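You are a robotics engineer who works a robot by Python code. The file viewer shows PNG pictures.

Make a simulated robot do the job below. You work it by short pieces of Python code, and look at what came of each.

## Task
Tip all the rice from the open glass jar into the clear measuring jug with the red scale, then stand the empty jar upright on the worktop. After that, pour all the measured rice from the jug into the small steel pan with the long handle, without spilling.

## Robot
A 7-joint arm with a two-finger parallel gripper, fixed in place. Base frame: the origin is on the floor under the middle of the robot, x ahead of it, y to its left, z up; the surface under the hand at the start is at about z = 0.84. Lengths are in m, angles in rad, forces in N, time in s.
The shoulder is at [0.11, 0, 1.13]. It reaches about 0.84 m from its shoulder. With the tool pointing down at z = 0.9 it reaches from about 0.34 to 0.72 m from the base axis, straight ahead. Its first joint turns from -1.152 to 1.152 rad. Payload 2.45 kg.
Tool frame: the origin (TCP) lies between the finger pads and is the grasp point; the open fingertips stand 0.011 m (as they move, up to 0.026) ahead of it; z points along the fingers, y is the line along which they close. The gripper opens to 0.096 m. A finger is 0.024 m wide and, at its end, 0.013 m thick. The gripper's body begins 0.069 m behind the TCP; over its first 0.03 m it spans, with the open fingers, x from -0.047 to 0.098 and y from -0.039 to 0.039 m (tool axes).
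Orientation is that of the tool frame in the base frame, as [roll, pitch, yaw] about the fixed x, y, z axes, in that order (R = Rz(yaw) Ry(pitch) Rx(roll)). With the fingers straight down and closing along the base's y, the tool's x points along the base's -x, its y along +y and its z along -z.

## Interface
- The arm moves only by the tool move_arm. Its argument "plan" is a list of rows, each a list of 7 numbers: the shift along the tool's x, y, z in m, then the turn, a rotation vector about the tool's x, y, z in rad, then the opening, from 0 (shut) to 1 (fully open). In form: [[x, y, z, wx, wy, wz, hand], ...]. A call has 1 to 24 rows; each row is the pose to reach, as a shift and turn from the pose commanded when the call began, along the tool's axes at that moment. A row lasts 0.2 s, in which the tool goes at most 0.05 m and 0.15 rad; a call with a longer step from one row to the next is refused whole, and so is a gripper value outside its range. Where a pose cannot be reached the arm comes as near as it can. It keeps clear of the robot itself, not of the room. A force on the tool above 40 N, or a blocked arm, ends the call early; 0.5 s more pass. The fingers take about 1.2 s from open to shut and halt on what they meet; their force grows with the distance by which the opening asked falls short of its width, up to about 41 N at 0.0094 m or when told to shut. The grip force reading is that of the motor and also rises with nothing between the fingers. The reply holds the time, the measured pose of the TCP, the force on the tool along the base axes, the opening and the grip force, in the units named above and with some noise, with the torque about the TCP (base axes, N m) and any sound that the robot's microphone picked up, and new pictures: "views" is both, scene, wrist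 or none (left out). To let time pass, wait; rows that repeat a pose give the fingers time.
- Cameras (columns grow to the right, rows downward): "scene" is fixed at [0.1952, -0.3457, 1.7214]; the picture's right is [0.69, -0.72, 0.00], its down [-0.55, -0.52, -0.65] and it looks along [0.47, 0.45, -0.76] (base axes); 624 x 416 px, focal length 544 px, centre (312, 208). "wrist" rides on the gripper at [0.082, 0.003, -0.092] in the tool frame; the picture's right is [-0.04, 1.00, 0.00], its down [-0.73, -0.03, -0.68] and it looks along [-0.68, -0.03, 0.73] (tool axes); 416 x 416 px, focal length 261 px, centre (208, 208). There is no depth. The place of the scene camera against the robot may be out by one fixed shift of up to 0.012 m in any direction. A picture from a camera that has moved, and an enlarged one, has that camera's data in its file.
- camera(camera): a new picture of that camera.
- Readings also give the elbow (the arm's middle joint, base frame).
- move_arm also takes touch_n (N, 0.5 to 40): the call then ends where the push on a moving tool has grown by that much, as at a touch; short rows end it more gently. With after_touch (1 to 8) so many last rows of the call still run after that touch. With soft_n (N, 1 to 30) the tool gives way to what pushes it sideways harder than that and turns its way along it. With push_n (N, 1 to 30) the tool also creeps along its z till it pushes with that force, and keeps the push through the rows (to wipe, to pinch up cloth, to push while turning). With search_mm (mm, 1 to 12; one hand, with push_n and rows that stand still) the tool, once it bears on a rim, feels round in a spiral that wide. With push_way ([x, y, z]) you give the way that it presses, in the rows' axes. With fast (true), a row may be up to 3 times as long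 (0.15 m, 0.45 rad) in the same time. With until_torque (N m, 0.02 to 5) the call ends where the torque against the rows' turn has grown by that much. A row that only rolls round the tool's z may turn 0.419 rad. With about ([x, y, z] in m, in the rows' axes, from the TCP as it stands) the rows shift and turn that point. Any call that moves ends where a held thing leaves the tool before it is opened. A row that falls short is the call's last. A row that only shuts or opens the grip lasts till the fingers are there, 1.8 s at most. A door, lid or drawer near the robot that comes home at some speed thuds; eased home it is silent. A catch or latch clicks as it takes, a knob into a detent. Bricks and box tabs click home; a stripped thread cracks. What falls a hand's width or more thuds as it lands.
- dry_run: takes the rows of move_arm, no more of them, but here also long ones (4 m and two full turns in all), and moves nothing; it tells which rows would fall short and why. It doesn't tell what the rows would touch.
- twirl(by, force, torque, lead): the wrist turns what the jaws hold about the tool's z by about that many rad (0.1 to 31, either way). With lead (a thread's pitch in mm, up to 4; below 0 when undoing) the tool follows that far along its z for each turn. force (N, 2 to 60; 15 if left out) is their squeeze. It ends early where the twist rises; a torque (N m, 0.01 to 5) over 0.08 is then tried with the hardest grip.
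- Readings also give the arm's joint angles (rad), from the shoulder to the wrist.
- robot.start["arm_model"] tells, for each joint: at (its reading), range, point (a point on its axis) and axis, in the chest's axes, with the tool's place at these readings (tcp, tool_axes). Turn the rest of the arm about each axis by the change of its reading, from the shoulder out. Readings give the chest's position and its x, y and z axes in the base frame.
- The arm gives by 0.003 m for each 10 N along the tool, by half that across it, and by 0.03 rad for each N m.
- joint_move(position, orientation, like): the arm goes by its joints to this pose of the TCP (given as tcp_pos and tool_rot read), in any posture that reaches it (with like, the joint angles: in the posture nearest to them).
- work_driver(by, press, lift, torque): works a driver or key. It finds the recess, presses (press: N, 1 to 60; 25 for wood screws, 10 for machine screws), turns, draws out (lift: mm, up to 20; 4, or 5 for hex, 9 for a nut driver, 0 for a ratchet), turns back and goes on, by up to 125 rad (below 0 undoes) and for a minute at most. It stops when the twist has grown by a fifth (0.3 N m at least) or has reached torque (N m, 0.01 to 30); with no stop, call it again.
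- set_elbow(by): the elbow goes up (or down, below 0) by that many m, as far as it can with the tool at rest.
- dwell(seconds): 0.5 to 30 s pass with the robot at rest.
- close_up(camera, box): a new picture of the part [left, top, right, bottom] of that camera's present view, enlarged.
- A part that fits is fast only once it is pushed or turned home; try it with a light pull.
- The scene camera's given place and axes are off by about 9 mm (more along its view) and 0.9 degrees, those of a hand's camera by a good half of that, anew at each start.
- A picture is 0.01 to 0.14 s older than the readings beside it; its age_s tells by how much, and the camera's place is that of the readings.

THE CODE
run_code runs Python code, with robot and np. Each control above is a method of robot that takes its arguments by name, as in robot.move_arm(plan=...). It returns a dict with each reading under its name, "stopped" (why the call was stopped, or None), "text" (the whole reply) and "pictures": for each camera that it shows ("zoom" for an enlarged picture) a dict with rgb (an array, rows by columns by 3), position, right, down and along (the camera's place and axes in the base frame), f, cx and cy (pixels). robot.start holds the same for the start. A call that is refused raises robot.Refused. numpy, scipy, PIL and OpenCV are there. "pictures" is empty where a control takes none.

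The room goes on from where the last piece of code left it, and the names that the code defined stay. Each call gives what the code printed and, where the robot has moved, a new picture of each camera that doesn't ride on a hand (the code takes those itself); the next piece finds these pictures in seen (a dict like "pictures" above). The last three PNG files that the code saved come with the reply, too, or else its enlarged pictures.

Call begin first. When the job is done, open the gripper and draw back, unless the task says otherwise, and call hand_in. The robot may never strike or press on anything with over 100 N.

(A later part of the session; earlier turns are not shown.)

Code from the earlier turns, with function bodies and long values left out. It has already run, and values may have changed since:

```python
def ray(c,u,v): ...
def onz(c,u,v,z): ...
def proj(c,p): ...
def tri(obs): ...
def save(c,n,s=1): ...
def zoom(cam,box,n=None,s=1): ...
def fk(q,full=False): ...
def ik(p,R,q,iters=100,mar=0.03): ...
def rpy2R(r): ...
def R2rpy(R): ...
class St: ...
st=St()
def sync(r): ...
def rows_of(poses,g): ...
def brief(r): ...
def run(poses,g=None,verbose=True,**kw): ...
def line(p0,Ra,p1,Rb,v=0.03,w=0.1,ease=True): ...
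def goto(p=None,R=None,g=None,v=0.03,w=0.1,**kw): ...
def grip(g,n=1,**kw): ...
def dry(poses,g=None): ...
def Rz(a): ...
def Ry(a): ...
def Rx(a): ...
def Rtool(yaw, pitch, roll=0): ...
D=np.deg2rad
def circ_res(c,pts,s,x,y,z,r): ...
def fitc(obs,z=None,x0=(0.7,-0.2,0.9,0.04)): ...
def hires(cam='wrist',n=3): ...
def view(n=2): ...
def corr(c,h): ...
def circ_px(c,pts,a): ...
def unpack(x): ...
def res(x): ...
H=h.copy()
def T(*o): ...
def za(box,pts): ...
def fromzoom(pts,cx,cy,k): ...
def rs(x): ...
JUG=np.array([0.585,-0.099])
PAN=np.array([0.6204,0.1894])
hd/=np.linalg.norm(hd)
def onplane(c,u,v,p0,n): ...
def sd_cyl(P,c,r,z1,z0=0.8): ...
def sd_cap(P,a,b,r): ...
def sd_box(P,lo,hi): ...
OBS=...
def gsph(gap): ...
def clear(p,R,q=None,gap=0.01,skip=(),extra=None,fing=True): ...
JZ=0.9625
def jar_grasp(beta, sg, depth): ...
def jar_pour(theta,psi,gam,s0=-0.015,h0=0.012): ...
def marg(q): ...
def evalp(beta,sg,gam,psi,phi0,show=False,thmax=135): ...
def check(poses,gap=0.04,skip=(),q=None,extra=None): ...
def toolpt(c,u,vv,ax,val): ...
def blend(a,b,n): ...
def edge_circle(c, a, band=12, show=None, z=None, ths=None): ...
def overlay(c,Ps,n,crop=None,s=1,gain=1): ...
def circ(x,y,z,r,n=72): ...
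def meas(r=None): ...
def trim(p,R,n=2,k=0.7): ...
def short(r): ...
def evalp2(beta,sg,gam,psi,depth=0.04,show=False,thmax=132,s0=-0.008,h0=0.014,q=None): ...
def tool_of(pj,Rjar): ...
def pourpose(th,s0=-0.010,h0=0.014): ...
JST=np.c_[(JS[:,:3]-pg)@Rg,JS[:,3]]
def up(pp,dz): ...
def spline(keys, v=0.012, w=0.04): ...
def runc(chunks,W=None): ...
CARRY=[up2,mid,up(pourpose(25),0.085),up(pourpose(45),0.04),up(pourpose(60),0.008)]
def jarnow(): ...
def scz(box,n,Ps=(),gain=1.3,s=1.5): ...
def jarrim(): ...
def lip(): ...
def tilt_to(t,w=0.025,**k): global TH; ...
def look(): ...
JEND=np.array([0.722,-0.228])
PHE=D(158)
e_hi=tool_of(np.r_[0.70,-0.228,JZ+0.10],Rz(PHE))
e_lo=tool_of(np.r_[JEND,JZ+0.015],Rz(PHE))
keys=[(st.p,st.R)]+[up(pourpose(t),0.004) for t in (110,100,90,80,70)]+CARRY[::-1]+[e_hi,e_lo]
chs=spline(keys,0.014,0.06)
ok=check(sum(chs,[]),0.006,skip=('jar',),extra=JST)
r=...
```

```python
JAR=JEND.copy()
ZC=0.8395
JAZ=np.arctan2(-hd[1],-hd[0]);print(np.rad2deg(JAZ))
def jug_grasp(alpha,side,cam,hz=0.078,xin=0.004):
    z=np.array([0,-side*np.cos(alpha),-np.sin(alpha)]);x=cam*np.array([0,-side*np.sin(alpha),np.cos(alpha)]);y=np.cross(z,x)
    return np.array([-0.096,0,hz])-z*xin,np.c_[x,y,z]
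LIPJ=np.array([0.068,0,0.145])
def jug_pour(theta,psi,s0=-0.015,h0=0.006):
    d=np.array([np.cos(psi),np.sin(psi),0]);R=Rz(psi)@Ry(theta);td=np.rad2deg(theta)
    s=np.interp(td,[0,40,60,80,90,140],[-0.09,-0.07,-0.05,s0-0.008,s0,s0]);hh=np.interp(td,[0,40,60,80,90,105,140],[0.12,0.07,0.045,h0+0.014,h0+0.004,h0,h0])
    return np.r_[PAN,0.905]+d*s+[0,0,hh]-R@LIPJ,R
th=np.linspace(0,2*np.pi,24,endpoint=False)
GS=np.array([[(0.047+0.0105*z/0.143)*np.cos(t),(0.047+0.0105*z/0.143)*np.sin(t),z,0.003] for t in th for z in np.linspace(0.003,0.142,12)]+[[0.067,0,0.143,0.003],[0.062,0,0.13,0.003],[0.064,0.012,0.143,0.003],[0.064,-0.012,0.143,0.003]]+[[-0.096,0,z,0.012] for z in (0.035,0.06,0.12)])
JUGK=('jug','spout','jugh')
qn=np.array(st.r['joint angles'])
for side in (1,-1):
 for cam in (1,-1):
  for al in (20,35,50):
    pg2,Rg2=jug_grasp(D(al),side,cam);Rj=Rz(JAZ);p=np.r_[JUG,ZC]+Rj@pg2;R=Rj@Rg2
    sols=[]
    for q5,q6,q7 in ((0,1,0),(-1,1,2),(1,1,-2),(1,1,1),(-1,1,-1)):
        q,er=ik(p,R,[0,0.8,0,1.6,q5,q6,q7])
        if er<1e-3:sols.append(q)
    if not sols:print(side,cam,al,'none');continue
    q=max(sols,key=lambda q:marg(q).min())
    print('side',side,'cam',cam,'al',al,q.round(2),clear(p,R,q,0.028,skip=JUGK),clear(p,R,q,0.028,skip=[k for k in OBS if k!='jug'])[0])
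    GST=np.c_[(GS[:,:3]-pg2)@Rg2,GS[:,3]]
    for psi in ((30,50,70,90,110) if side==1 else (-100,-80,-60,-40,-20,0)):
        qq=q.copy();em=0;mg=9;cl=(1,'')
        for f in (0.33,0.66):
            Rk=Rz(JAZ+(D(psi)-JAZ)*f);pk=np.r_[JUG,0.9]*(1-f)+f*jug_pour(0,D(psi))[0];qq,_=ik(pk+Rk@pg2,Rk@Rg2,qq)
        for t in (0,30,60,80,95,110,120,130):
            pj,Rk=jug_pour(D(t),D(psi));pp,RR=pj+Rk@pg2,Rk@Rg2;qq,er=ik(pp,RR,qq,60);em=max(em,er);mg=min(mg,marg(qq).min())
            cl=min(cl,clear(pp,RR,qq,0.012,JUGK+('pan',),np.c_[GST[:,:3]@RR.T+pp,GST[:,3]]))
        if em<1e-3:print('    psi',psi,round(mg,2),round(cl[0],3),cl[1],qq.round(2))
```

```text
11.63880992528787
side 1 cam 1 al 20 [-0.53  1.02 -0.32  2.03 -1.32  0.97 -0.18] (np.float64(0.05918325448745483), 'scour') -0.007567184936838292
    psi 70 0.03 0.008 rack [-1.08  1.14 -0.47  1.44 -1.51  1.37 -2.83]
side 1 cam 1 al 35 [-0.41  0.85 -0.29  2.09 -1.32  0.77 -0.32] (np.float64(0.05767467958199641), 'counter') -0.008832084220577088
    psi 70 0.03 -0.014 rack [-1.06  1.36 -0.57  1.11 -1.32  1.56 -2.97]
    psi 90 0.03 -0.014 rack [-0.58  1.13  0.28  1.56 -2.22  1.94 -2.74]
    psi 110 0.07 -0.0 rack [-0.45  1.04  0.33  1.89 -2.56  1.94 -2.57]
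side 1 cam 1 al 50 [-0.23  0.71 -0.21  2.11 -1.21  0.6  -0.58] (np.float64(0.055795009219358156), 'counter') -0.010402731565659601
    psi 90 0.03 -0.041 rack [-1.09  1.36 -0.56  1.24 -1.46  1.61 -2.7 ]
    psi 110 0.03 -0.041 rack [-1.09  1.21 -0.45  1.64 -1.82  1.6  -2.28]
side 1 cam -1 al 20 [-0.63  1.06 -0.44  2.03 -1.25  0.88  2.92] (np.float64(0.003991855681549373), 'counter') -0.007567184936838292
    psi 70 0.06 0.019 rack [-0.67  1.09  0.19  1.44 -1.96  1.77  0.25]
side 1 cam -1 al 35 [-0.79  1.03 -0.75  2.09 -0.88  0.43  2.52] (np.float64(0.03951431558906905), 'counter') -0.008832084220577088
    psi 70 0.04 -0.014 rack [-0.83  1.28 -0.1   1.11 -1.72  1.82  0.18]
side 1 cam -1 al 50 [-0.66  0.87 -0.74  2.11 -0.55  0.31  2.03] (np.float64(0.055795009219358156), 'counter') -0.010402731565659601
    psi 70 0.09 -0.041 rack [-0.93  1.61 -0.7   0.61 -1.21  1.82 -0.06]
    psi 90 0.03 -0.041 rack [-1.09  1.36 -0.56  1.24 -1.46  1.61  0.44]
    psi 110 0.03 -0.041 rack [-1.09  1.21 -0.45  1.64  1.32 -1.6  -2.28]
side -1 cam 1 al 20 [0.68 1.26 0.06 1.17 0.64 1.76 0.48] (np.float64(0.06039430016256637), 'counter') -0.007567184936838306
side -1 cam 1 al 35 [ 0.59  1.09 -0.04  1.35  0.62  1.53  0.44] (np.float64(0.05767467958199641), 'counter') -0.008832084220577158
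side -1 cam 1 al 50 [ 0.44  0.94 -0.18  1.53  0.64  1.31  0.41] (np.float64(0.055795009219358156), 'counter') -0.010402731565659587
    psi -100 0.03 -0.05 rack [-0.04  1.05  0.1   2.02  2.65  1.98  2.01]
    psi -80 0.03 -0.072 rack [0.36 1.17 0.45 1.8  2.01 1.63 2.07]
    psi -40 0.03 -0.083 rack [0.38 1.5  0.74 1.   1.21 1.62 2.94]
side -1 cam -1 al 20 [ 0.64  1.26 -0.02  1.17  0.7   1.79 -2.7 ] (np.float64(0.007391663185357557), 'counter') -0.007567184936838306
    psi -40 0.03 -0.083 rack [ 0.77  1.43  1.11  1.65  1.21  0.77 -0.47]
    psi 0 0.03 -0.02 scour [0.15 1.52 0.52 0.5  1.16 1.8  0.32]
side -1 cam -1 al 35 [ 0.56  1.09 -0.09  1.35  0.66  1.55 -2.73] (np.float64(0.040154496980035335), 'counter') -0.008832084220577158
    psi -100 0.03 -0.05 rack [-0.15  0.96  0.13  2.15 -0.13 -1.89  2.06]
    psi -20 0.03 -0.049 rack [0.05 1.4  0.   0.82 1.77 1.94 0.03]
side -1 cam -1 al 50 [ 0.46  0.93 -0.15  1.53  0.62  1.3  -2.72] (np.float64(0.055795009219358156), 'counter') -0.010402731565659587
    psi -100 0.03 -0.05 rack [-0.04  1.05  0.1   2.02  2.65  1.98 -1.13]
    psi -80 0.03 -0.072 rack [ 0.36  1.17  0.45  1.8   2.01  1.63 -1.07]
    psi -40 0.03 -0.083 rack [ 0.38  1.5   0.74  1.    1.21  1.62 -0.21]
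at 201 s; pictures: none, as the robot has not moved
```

```python
def ikc(p,R,q,n=25):
    # IK that also drifts toward joint room in the null space
    q,er=ik(p,R,q,60,mar=0.0)
    for k in range(n):
        pp,RR,pts,axs=fk(q,True);J=np.vstack([np.cross(axs,pp-pts).T,axs.T]);N=np.linalg.svd(J)[2][-1]
        cost=lambda x:np.sum(np.exp(-8*marg(x)))
        s=-np.sign(cost(q+1e-3*N)-cost(q-1e-3*N))*0.04
        q2,e2=ik(p,R,q+s*N,20,mar=0.0)
        if e2<5e-4 and cost(q2)<cost(q):q,er=q2,e2
        else:break
    return q,er
for al in (5,12,20):
    pg2,Rg2=jug_grasp(D(al),1,1);Rj=Rz(JAZ);p=np.r_[JUG,ZC]+Rj@pg2;R=Rj@Rg2
    q,er=ikc(p,R,[-0.53,1.02,-0.32,2.03,-1.32,0.97,-0.18]);print('al',al,q.round(2),er,clear(p,R,q,0.028,skip=JUGK))
    GST=np.c_[(GS[:,:3]-pg2)@Rg2,GS[:,3]]
    for psi in (55,65,72,80,88,96):
        qq=q.copy();em=0;mg=9;cl=(1,'')
        for f in (0.33,0.66):
            Rk=Rz(JAZ+(D(psi)-JAZ)*f);pk=np.r_[JUG,0.9]*(1-f)+f*jug_pour(0,D(psi))[0];qq,_=ikc(pk+Rk@pg2,Rk@Rg2,qq)
        for t in (0,30,60,80,95,110,120,128):
            pj,Rk=jug_pour(D(t),D(psi));pp,RR=pj+Rk@pg2,Rk@Rg2;qq,er=ikc(pp,RR,qq);em=max(em,er);mg=min(mg,marg(qq).min())
            cl=min(cl,clear(pp,RR,qq,0.012,JUGK+('pan',),np.c_[GST[:,:3]@RR.T+pp,GST[:,3]]))
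        print('    psi',psi,round(em,4),round(mg,2),round(cl[0],3),cl[1],qq.round(2))
```

```text
al 5 [-0.44  1.17 -0.18  1.93 -1.39  1.33 -0.07] 1.2116741390339775e-06 (np.float64(0.003571187230167132), 'scour')
    psi 55 0.0002 0.05 0.027 rack [-0.8   1.01 -0.02  1.42 -1.67  1.53 -2.94]
    psi 65 0.0002 0.03 0.027 rack [-0.76  0.93  0.02  1.62 -1.85  1.47 -2.8 ]
    psi 72 0.0002 0.07 0.027 rack [-0.72  0.88  0.05  1.75 -1.99  1.44 -2.72]
    psi 80 0.0002 0.07 0.027 rack [-0.68  0.83  0.08  1.88 -2.16  1.42 -2.63]
    psi 88 0.0019 0.0 0.027 panh [-0.64  0.79  0.06  1.99 -2.34  1.4  -2.53]
    psi 96 0.0156 0.0 -0.011 mug2 [-0.66  0.75 -0.02  2.08 -2.52  1.37 -2.39]
al 12 [-0.36  1.08 -0.11  1.98 -1.43  1.28 -0.09] 1.1487284132300569e-06 (np.float64(0.02871389374683163), 'scour')
    psi 55 0.0002 0.02 0.022 rack [-0.81  1.1  -0.05  1.29 -1.63  1.63 -2.98]
    psi 65 0.0002 0.04 0.02 rack [-0.8   1.01 -0.02  1.51 -1.78  1.56 -2.84]
    psi 72 0.0002 0.07 0.02 rack [-0.76  0.95  0.02  1.64 -1.91  1.53 -2.74]
    psi 80 0.0011 0.0 0.02 rack [-0.72  0.9   0.05  1.78 -2.07  1.51 -2.65]
    psi 88 0.0264 0.0 0.001 mug2 [-0.68  0.86  0.06  1.91 -2.24  1.5  -2.55]
    psi 96 0.025 0.0 0.02 rack [-0.65  0.82  0.04  2.01 -2.41  1.49 -2.45]
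al 20 [-0.29  0.98 -0.06  2.03 -1.46  1.18 -0.14] 0.0001466568141382064 (np.float64(0.05918325448745483), 'scour')
    psi 55 0.0073 0.0 0.012 spray [-0.84  1.2  -0.13  1.15 -1.57  1.71 -3.  ]
    psi 65 0.0001 0.03 0.015 rack [-0.84  1.11 -0.08  1.35 -1.7   1.64 -2.88]
    psi 72 0.0002 0.07 0.014 rack [-0.8   1.05 -0.03  1.5  -1.83  1.62 -2.78]
    psi 80 0.0284 0.0 0.014 rack [-0.77  0.99  0.    1.66 -1.97  1.6  -2.67]
    psi 88 0.0405 0.0 0.014 rack [-0.73  0.94  0.03  1.79 -2.13  1.6  -2.57]
    psi 96 0.0386 0.0 0.014 rack [-0.69  0.9   0.04  1.92 -2.29  1.6  -2.47]
at 201 s; pictures: none, as the robot has not moved
```

```python
AL=D(16);PS2=D(78)
pg2,Rg2=jug_grasp(AL,1,1)
def tool2(pj,Rj):return pj+Rj@pg2,Rj@Rg2
GST=np.c_[(GS[:,:3]-pg2)@Rg2,GS[:,3]]
def jp(t,**k):return tool2(*jug_pour(D(t),PS2,**k))
def jat(x,y,z,az,t):return tool2(np.array([x,y,z]),Rz(D(az))@Ry(D(t)))
g0=tool2(np.r_[JUG,ZC],Rz(JAZ))
def carry2():return [jat(*JUG,ZC+0.04,11.6,0),jat(0.60,-0.06,0.90,30,8),jat(0.605,-0.02,0.92,52,25),jat(0.60,0.005,0.935,70,45),jp(60)]
keys=[g0]+carry2()+[jp(t) for t in (70,80,90,100,110,120,128)]
q,_=ikc(*g0,[-0.36,1.08,-0.11,1.98,-1.43,1.28,-0.09]);QG=q.copy()
for a,b in zip(keys[:-1],keys[1:]):
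    cl=(1,'');mg=9;em=0;cp=1
    for pp,RR in line(*a,*b,0.015,0.08,False):
        q,er=ik(pp,RR,q);em=max(em,er);mg=min(mg,marg(q).min());ex=np.c_[GST[:,:3]@RR.T+pp,GST[:,3]]
        cl=min(cl,clear(pp,RR,q,0.012,JUGK+('pan','counter'),ex));cp=min(cp,clear(pp,RR,q,0.012,[k for k in OBS if k!='pan'],ex)[0])
    print(b[0].round(3),q.round(2),round(em,4),round(mg,2),round(cl[0],3),cl[1],'pan',round(cp,3))
pre=(g0[0]-0.07*g0[1][:,2],g0[1]);pre_hi=(pre[0]+[0,0,0.12],pre[1])
w1=(np.array([0.52,-0.08,1.13]),Rtool(D(-78),D(15),np.pi))
print(st.p,st.r['joint angles'],g0[0],pre[0])
for pp in (pre,pre_hi):
    qq,er=ik(*pp,QG);print(qq.round(2),er,clear(*pp,qq,0.028))
```

```text
[ 0.49  -0.115  0.959] [-0.34  0.91 -0.09  2.07 -1.43  1.24 -0.19] 0.0 0.5 0.056 scour pan 0.108
[ 0.525 -0.099  0.992] [-0.37  0.79 -0.13  2.18 -1.71  1.18 -0.32] 0.0 0.39 0.085 jar pan 0.128
[ 0.569 -0.06   1.032] [-0.42  0.67 -0.17  2.23 -1.99  1.11 -0.65] 0.0 0.34 0.089 panh pan 0.083
[ 0.592 -0.005  1.059] [-0.52  0.62 -0.21  2.25 -2.17  1.11 -0.97] 0.0 0.32 0.058 panh pan 0.049
[0.577 0.005 1.059] [-0.57  0.63 -0.25  2.34 -2.3   1.2  -1.1 ] 0.0 0.22 0.055 panh pan 0.038
[0.585 0.039 1.069] [-0.67  0.66 -0.25  2.26 -2.15  1.21 -1.35] 0.0 0.25 0.043 panh pan 0.029
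[0.592 0.076 1.075] [-0.76  0.7  -0.25  2.16 -2.03  1.24 -1.59] 0.0 0.34 0.034 panh pan 0.017
[0.6   0.111 1.079] [-0.83  0.76 -0.25  2.05 -1.94  1.28 -1.82] 0.0 0.29 0.029 panh pan 0.007
[0.606 0.14  1.085] [-0.88  0.8  -0.26  1.97 -1.89  1.31 -2.04] 0.0 0.24 0.029 panh pan 0.005
[0.612 0.17  1.088] [-0.92  0.86 -0.26  1.87 -1.86  1.34 -2.26] 0.0 0.2 0.031 panh pan 0.003
[0.619 0.2   1.086] [-0.95  0.92 -0.27  1.77 -1.84  1.36 -2.46] 0.0 0.16 0.034 panh pan 0.003
[0.624 0.223 1.081] [-0.98  0.98 -0.28  1.69 -1.83  1.38 -2.62] 0.0 0.14 0.017 rack pan 0.004
[ 0.6292 -0.2102  1.0671] [0.407, 0.876, 0.047, 0.899, -0.037, 1.377, -1.552] [ 0.4902 -0.1146  0.9186] [ 0.4766 -0.0487  0.9379]
[-0.45  0.98 -0.    2.   -1.29  1.33 -0.16] 0.00011528567953932617 (np.float64(0.02283072114558215), 'jug')
[-0.45  0.62 -0.01  2.09 -1.23  1.41 -0.43] 6.820098185444544e-05 (np.float64(0.06315994109940429), 'jug')
at 201 s; pictures: none, as the robot has not moved
```

```python
w0=(np.array([0.58,-0.15,1.12]),Rtool(JAZ-D(100),D(5),np.pi))
w1=(np.array([0.50,-0.04,1.11]),Rtool(JAZ-D(90),D(45),np.pi))
keys=[(st.p,st.R),w0,w1,pre_hi]
chs=spline(keys,0.025,0.09)
ok=check(sum(chs,[]),0.03);print(dry(keys[1:]+[pre,g0]+carry2()+[jp(t) for t in (70,80,90,100,110,120,128)]))
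if ok:
    for ch in chs:
        r=run(ch)
        if r['bad']:break
    v=view(3);save(v,'a.png')
```

```text
check: err 0.0000 margin 0.47 clear 0.063 jug [-0.48  0.62 -0.04  2.09 -1.23  1.4  -0.43]
every row is in reach
t 205.5 p [0.4755, -0.0493, 1.0581] rot [3.124, -1.288, -1.346] F [0.1, -0.2, 0.2] T [-0.02, 0.0, -0.02] gap 0.0286 0.0 q [-0.469, 0.614, -0.031, 2.098, -1.23, 1.395, -0.433]  
   >> joints allow a turn about the tool's z of: [3.491, -2.618]
at 206 s; pictures: scene, a.png
```

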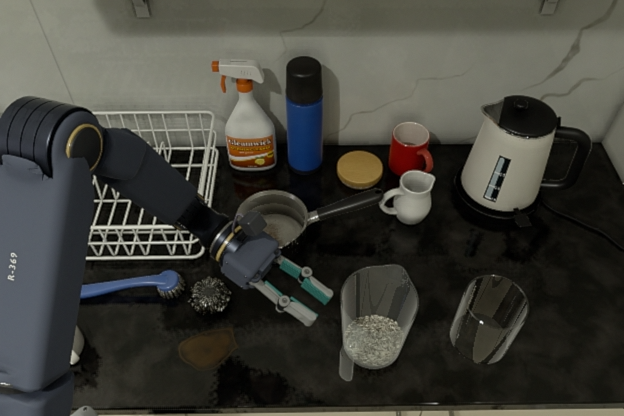

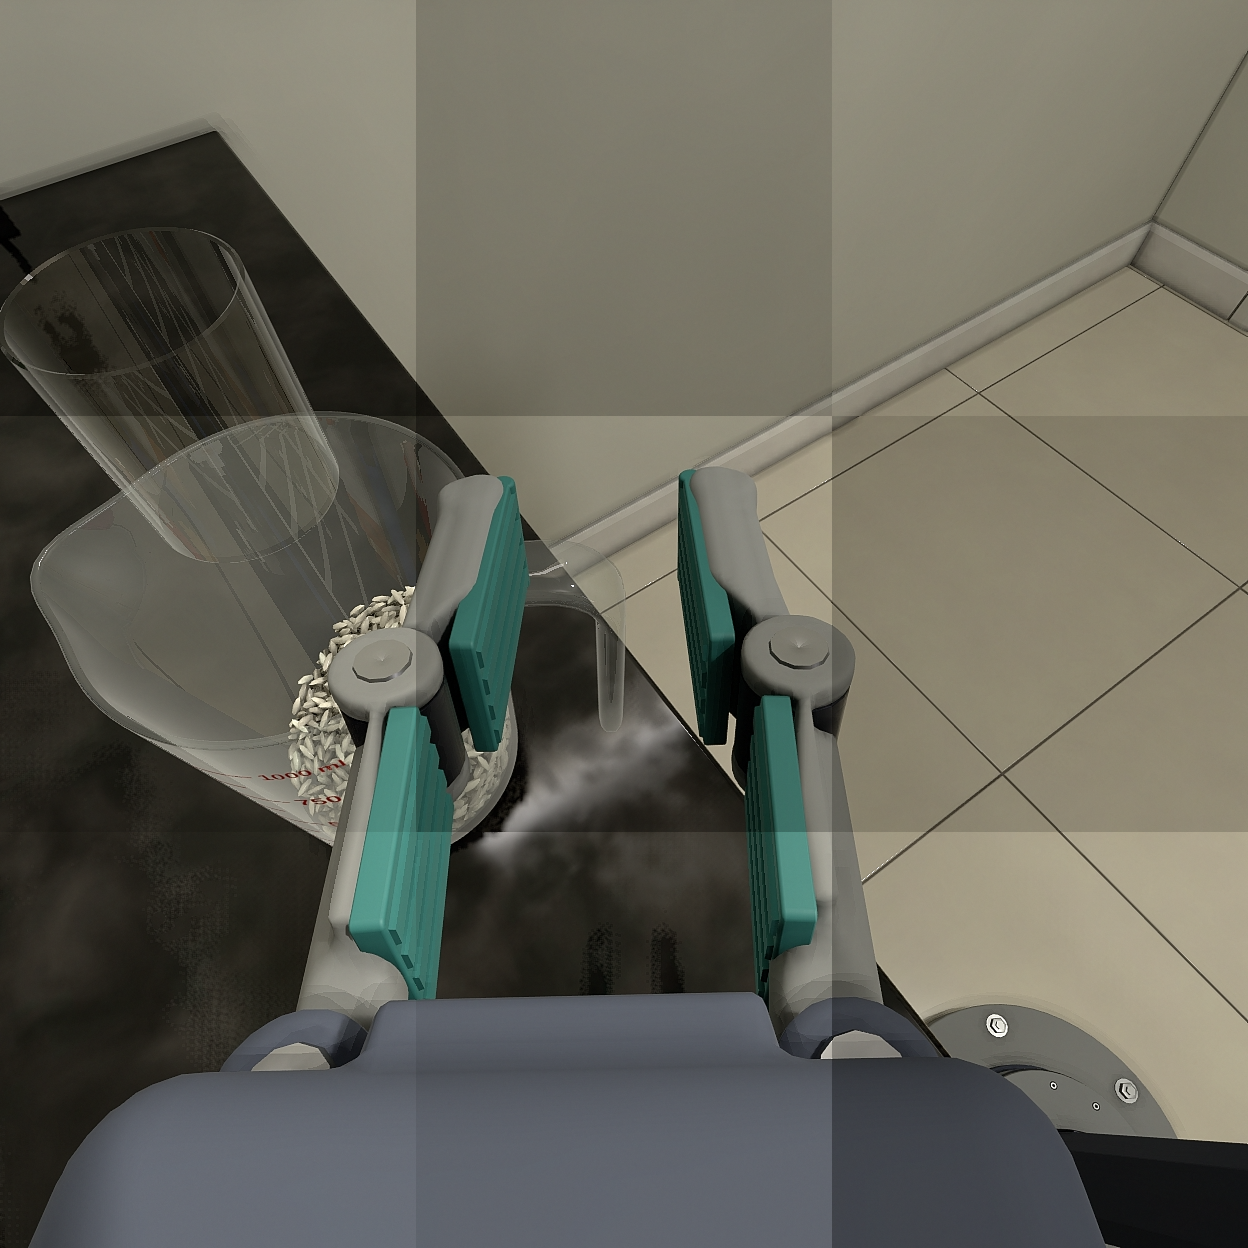

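```python
r=goto(*pre,v=0.015);trim(*pre)
v=view(3);c=corr(v,H)
Rj=Rz(JAZ)
bar=np.array([[x,0,z] for x in (-0.1025,-0.0895) for z in np.linspace(0.028,0.115,12)])@Rj.T+np.r_[JUG,ZC]
overlay(c,[(bar,(255,0,0)),(circ(*JUG,0.983,0.0595),(0,255,0)),(circ(*JUG,0.84,0.0495),(0,255,0))],'a.png')
scz([260,230,440,400],'b.png')
```

```text
t 208.7 p [0.4761, -0.049, 0.9363] rot [3.115, -1.288, -1.341] F [-0.1, -0.2, 0.5] T [0.01, 0.0, 0.04] gap 0.0286 0.1 q [-0.48, 0.979, -0.04, 2.004, -1.269, 1.3, -0.176]  
   >> joints allow a turn about the tool's z of: [3.491, -2.793]
trim [-0.0003  0.0006 -0.0004] [-0.0004 -0.0005 -0.0011]
at 210 s; pictures: scene, a.png, b.png
```

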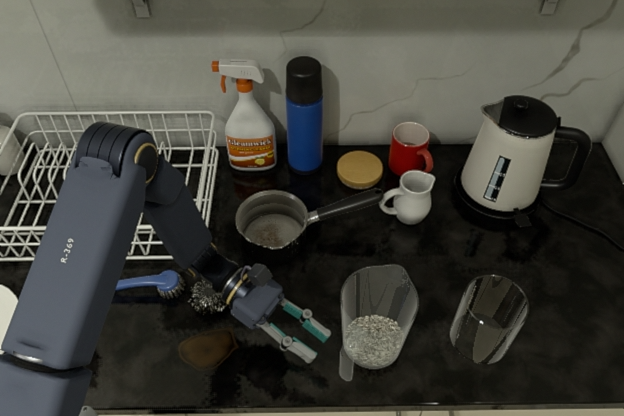

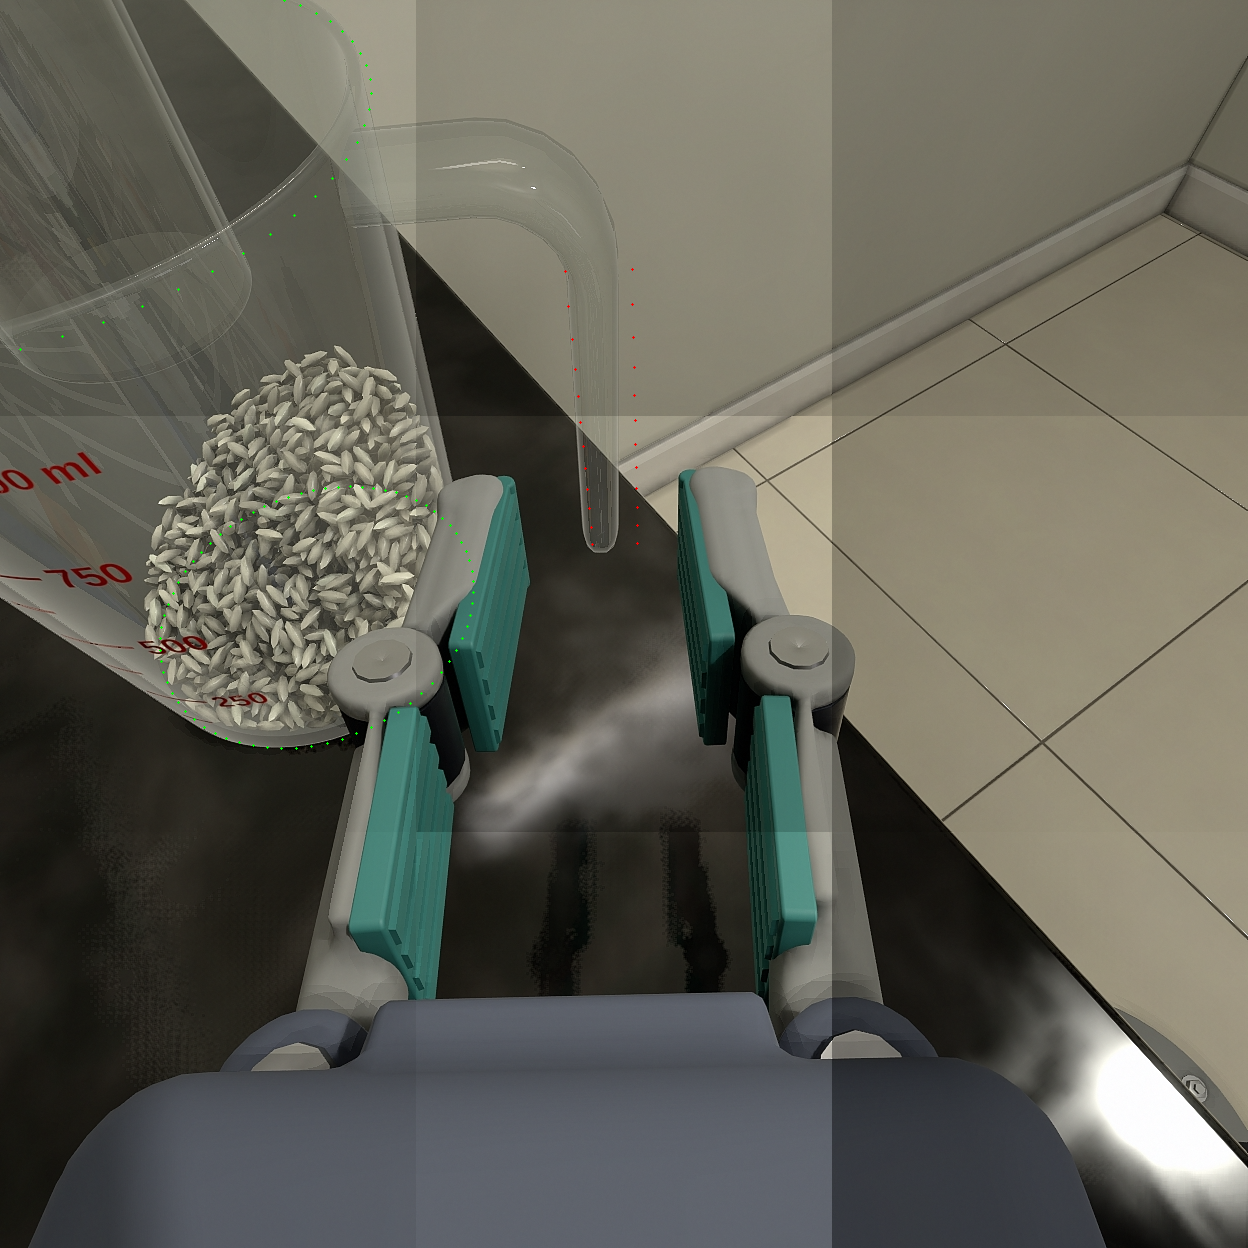

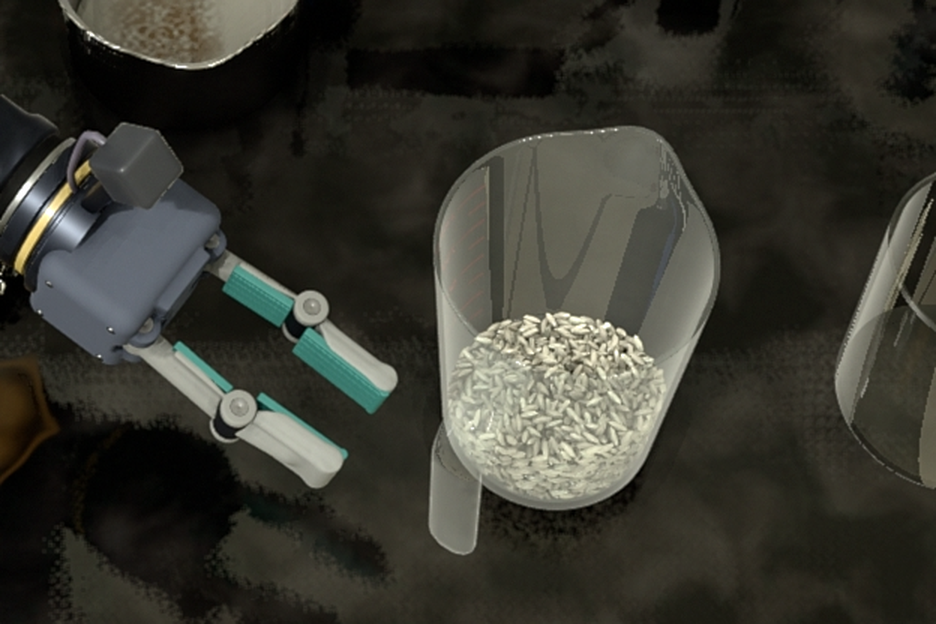

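```python
pg2,Rg2=jug_grasp(AL,1,1,0.078,0.005);pg2[0]=-0.094;Rg2=Ry(D(-1.5))@Rg2
g0=tool2(np.r_[JUG,ZC],Rz(JAZ))
pm,Rm=meas();offp=st.p-pm;offR=st.R@Rm.T
r=grip(0.25,1)
r=goto(g0[0]+offp+np.r_[hd,0]*0.0015,offR@g0[1],v=0.006,touch_n=2.5)
if not r['bad']:trim(*g0)
v=view(2);save(v,'a.png');scz([280,270,430,400],'b.png')
```

```text
t 211.4 p [0.4772, -0.0492, 0.9383] rot [-3.138, -1.288, -1.375] F [0.0, 1.3, -0.3] T [-0.04, 0.05, -0.01] gap 0.0241 0.4 q [-0.48, 0.977, -0.042, 1.993, -1.26, 1.304, -0.18]  
   >> mean force: [-0.09, 0.32, -0.09]
   >> joints allow a turn about the tool's z of: [3.491, -2.793]
t 214.9 p [0.49, -0.1134, 0.9196] rot [-3.046, -1.289, -1.465] F [0.2, 1.2, -0.5] T [0.02, -0.02, 0.0] gap 0.0241 0.1 q [-0.384, 1.037, -0.138, 2.005, -1.417, 1.185, -0.098]  
   >> joints allow a turn about the tool's z of: [3.142, -2.793]
trim [-0.001 -0.001 -0.   ] [-0.0023 -0.0003 -0.0046]
at 216 s; pictures: scene, a.png, b.png
```

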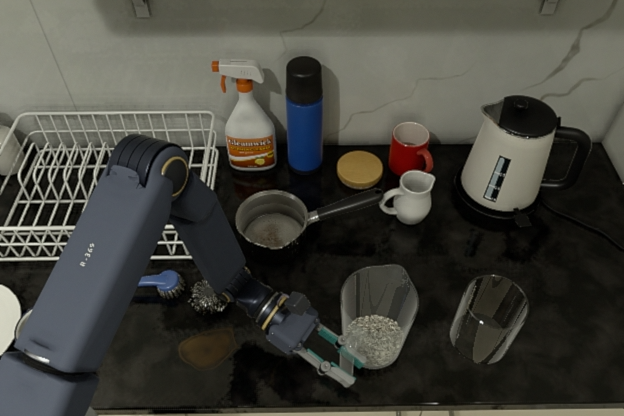

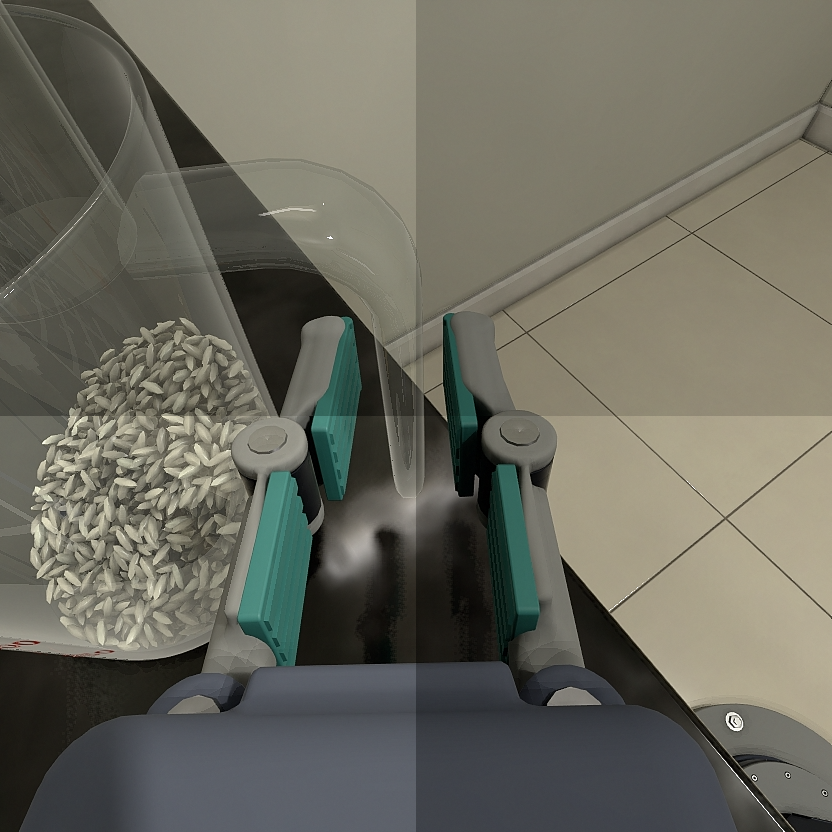

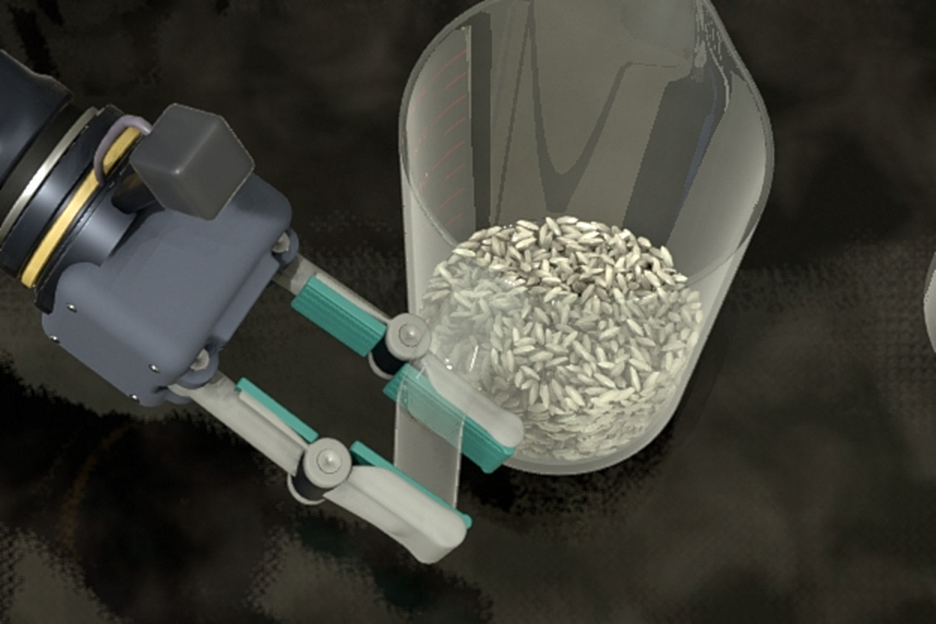

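```python
V_open=v
r=grip(0.0,1)
r=robot.dwell(seconds=1);brief(r)
GR2=meas(r);VG=view(2);blend(V_open,VG,'c.png')
for i in range(6):
    r=run([(st.p+[0,0,0.002],st.R)],verbose=False);short(r)
r=robot.dwell(seconds=2);brief(r)
VA=view(2);blend(VG,VA,'a.png')
```

```text
t 217.5 p [0.4929, -0.1123, 0.9189] rot [-3.035, -1.288, -1.468] F [-0.9, -0.5, 1.2] T [0.05, -0.1, -0.03] gap 0.0095 37.0 q [-0.386, 1.037, -0.14, 2.004, -1.424, 1.182, -0.094]  
   >> mean force: [-0.39, -0.19, -0.08]
   >> joints allow a turn about the tool's z of: [3.142, -2.793]
t 218.5 p [0.4929, -0.1123, 0.919] rot [-3.03, -1.287, -1.47] F [-1.5, -0.3, -0.5] T [0.02, -0.14, -0.04] gap 0.0095 41.0 q [-0.386, 1.037, -0.14, 2.004, -1.424, 1.182, -0.093]  
   >> mean force: [-0.67, -0.29, -0.07]
219.5 [0.494, -0.1125, 0.92] [-3.058, -1.286, -1.444] F [0.4, 0.6, -2.2] T [-0.02, 0.02, -0.02] 0.0095 40.6 
219.9 [0.4935, -0.1129, 0.923] [-3.077, -1.286, -1.424] F [0.2, 0.1, -2.4] T [-0.03, 0.25, 0.01] 0.0095 41.3 
220.4 [0.493, -0.1124, 0.9238] [-3.077, -1.286, -1.424] F [-0.2, -0.2, -3.1] T [-0.01, 0.31, 0.03] 0.0095 40.8 
220.9 [0.4935, -0.1129, 0.9261] [-3.079, -1.286, -1.422] F [-0.4, -0.4, -2.4] T [-0.01, 0.27, -0.02] 0.0095 40.2 
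221.8 [0.4918, -0.1131, 0.9274] [-3.055, -1.289, -1.446] F [0.2, -0.3, -3.8] T [-0.01, 0.26, -0.01] 0.0095 40.8 
222.2 [0.4942, -0.1128, 0.9306] [-3.053, -1.29, -1.448] F [0.8, -0.5, -3.2] T [-0.01, 0.27, 0.03] 0.0095 41.2 
t 224.2 p [0.4941, -0.1128, 0.9305] rot [-3.055, -1.29, -1.448] F [-1.2, 0.1, -2.8] T [-0.03, 0.3, -0.01] gap 0.0095 40.4 q [-0.386, 1.002, -0.143, 2.019, -1.421, 1.187, -0.12]  
   >> mean force: [0.01, -0.1, -3.27]
at 225 s; pictures: scene, c.png, a.png
```

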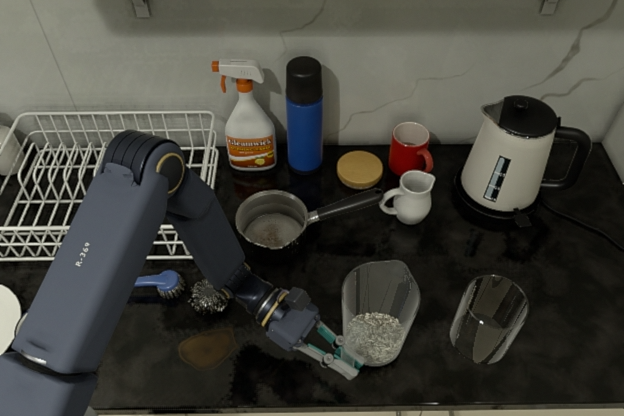

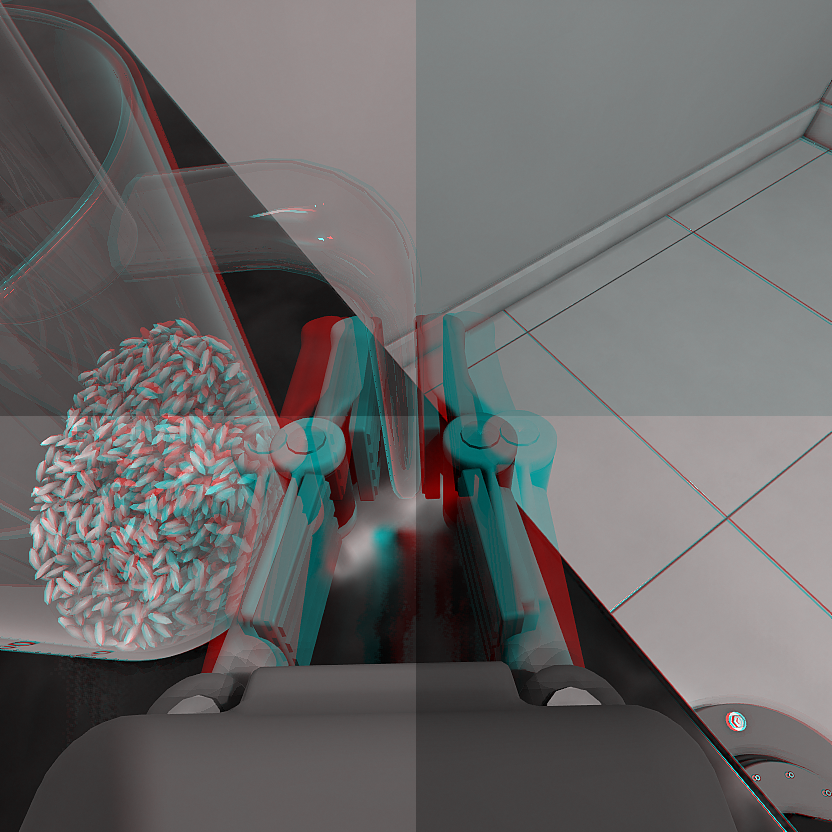

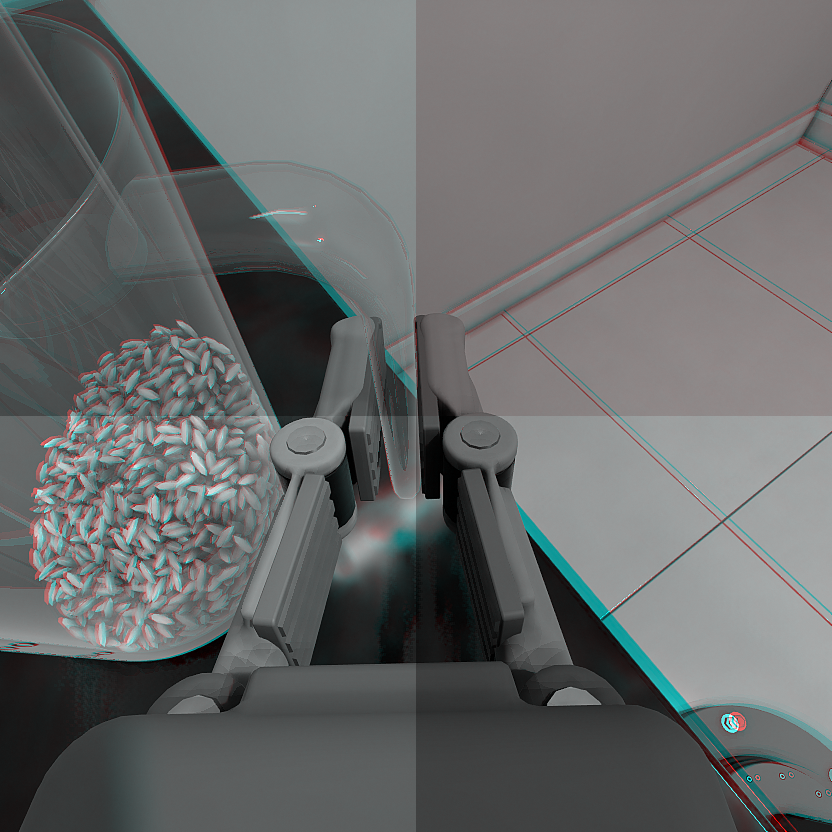

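```python
p=st.p.copy()
r=run([(p+[0,0,z],st.R) for z in (0.012,0.012,0,0,0.015,0.015,0,0,0.015,0.015,0.0,0)])
r=robot.dwell(seconds=2);brief(r)
VB=view(2);blend(VA,VB,'a.png')
pm,Rm=GR2;Rj=Rz(JAZ)
pg2=Rj.T@(pm-np.r_[JUG,ZC]);pg2[0]=-0.0938;Rg2=Ry(D(-1.0))@Rj.T@Rm;print(pg2,Rg2)
GST=np.c_[(GS[:,:3]-pg2)@Rg2,GS[:,3]]
def jugnow():
    p,R=meas();Rk=R@Rg2.T;return p-Rk@pg2,Rk
def jugpts():
    pj,Rk=jugnow();return np.vstack([circ(0,0,0.144,0.0595),circ(0,0,0,0.049,36),[LIPJ]])@Rk.T+pj
def lip2():
    pj,Rk=jugnow();print('tilt %.1f'%np.rad2deg(np.arccos(Rk[2,2])),'lip rel pan',(pj+Rk@LIPJ-np.r_[PAN,0.905]).round(4))
r=goto(*carry2()[0],v=0.008)
scz([300,230,450,390],'b.png',[(jugpts(),(255,0,0))])
```

```text
t 227.4 p [0.4916, -0.1139, 0.9311] rot [-3.053, -1.29, -1.448] F [0.1, 0.0, -3.3] T [-0.04, 0.3, 0.0] gap 0.0095 41.3 q [-0.391, 1.002, -0.15, 2.025, -1.421, 1.182, -0.117]  
   >> joints allow a turn about the tool's z of: [3.142, -2.793]
t 229.4 p [0.4917, -0.1139, 0.9312] rot [-3.055, -1.29, -1.448] F [0.3, 0.2, -2.7] T [-0.06, 0.29, 0.0] gap 0.0095 41.6 q [-0.391, 1.002, -0.148, 2.025, -1.421, 1.182, -0.119]  
   >> mean force: [-0.05, 0.02, -3.35]
[-0.0938  0.0056  0.0795] [[-0.0454 -0.9988  0.0182]
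 [-0.2785 -0.0048 -0.9604]
 [ 0.9594 -0.0486 -0.278 ]]
t 231.5 p [0.4907, -0.1141, 0.9564] rot [-2.994, -1.285, -1.502] F [0.2, 0.6, -3.4] T [-0.04, 0.28, 0.0] gap 0.0095 40.5 q [-0.396, 0.916, -0.157, 2.068, -1.419, 1.183, -0.143]  
   >> joints allow a turn about the tool's z of: [3.142, -2.793]
at 231 s; pictures: scene, a.png, b.png
```

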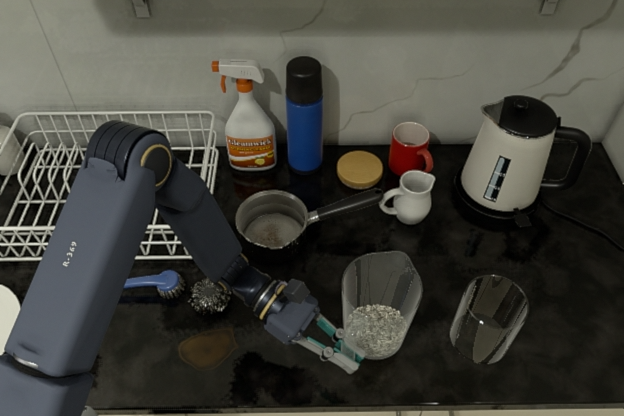

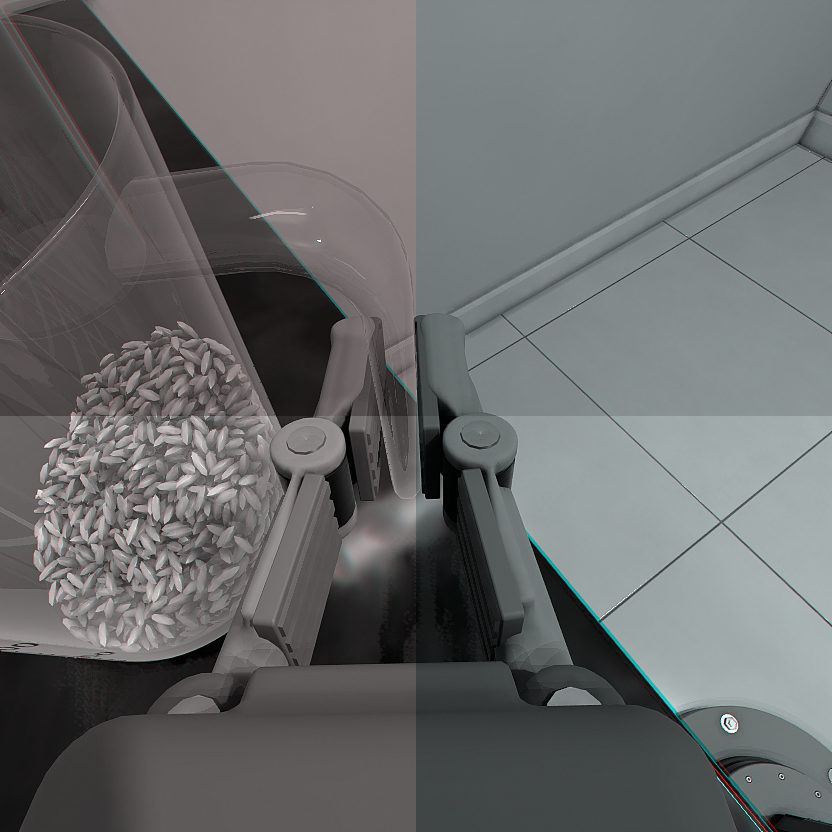

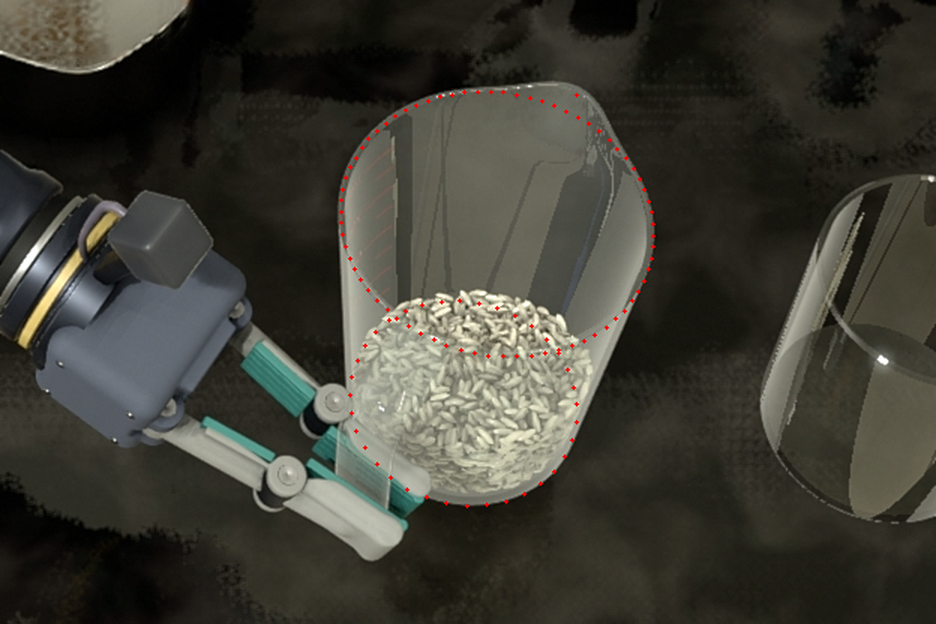

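```python
LIPJ=np.array([0.071,0,0.144])
GS[-7,0]=0.069;GST=np.c_[(GS[:,:3]-pg2)@Rg2,GS[:,3]]
keys=[(st.p,st.R)]+carry2()[1:]
chs=spline(keys,0.012,0.05)
ok=check(sum(chs,[]),0.012,skip=JUGK,extra=GST)
print(dry(keys[1:]+[jp(t) for t in (70,80,90,100,110,120,128)]))
def look2(box=[210,140,400,330]):
    brief(st.r);lip2()
    scz(box,'b.png',[(jugpts()[::2],(255,0,0)),(circ(*PAN,0.905,0.0685,36),(0,255,0))])
    VB=view(2);save(VB,'a.png');return VB
if ok:
    r=runc(chs);VB=look2([200,140,420,370]);blend(VA,VB,'c.png')
```

```text
check: err 0.0002 margin 0.22 clear 0.040 counter [-0.64  0.62 -0.33  2.35 -2.3   1.15 -1.03]
every row is in reach
235.3 [0.5666, -0.0602, 1.027] [2.199, -1.111, 0.204] F [-0.1, 0.3, -3.2] T [-0.18, 0.18, -0.02] 0.0095 41.0 
239.6 [0.5761, 0.0055, 1.0588] [1.762, -0.542, 1.025] F [-0.7, 0.2, -3.4] T [-0.08, 0.04, -0.01] 0.0095 40.8 
t 239.6 p [0.5761, 0.0055, 1.0588] rot [1.762, -0.542, 1.025] F [-0.7, 0.2, -3.4] T [-0.08, 0.04, -0.01] gap 0.0095 40.8 q [-0.637, 0.627, -0.332, 2.347, -2.307, 1.136, -1.031]  
   >> joints allow a turn about the tool's z of: [5.061, -2.269]
tilt 60.0 lip rel pan [-0.0111 -0.0497  0.0432]
at 241 s; pictures: scene, b.png, a.png, c.png
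```

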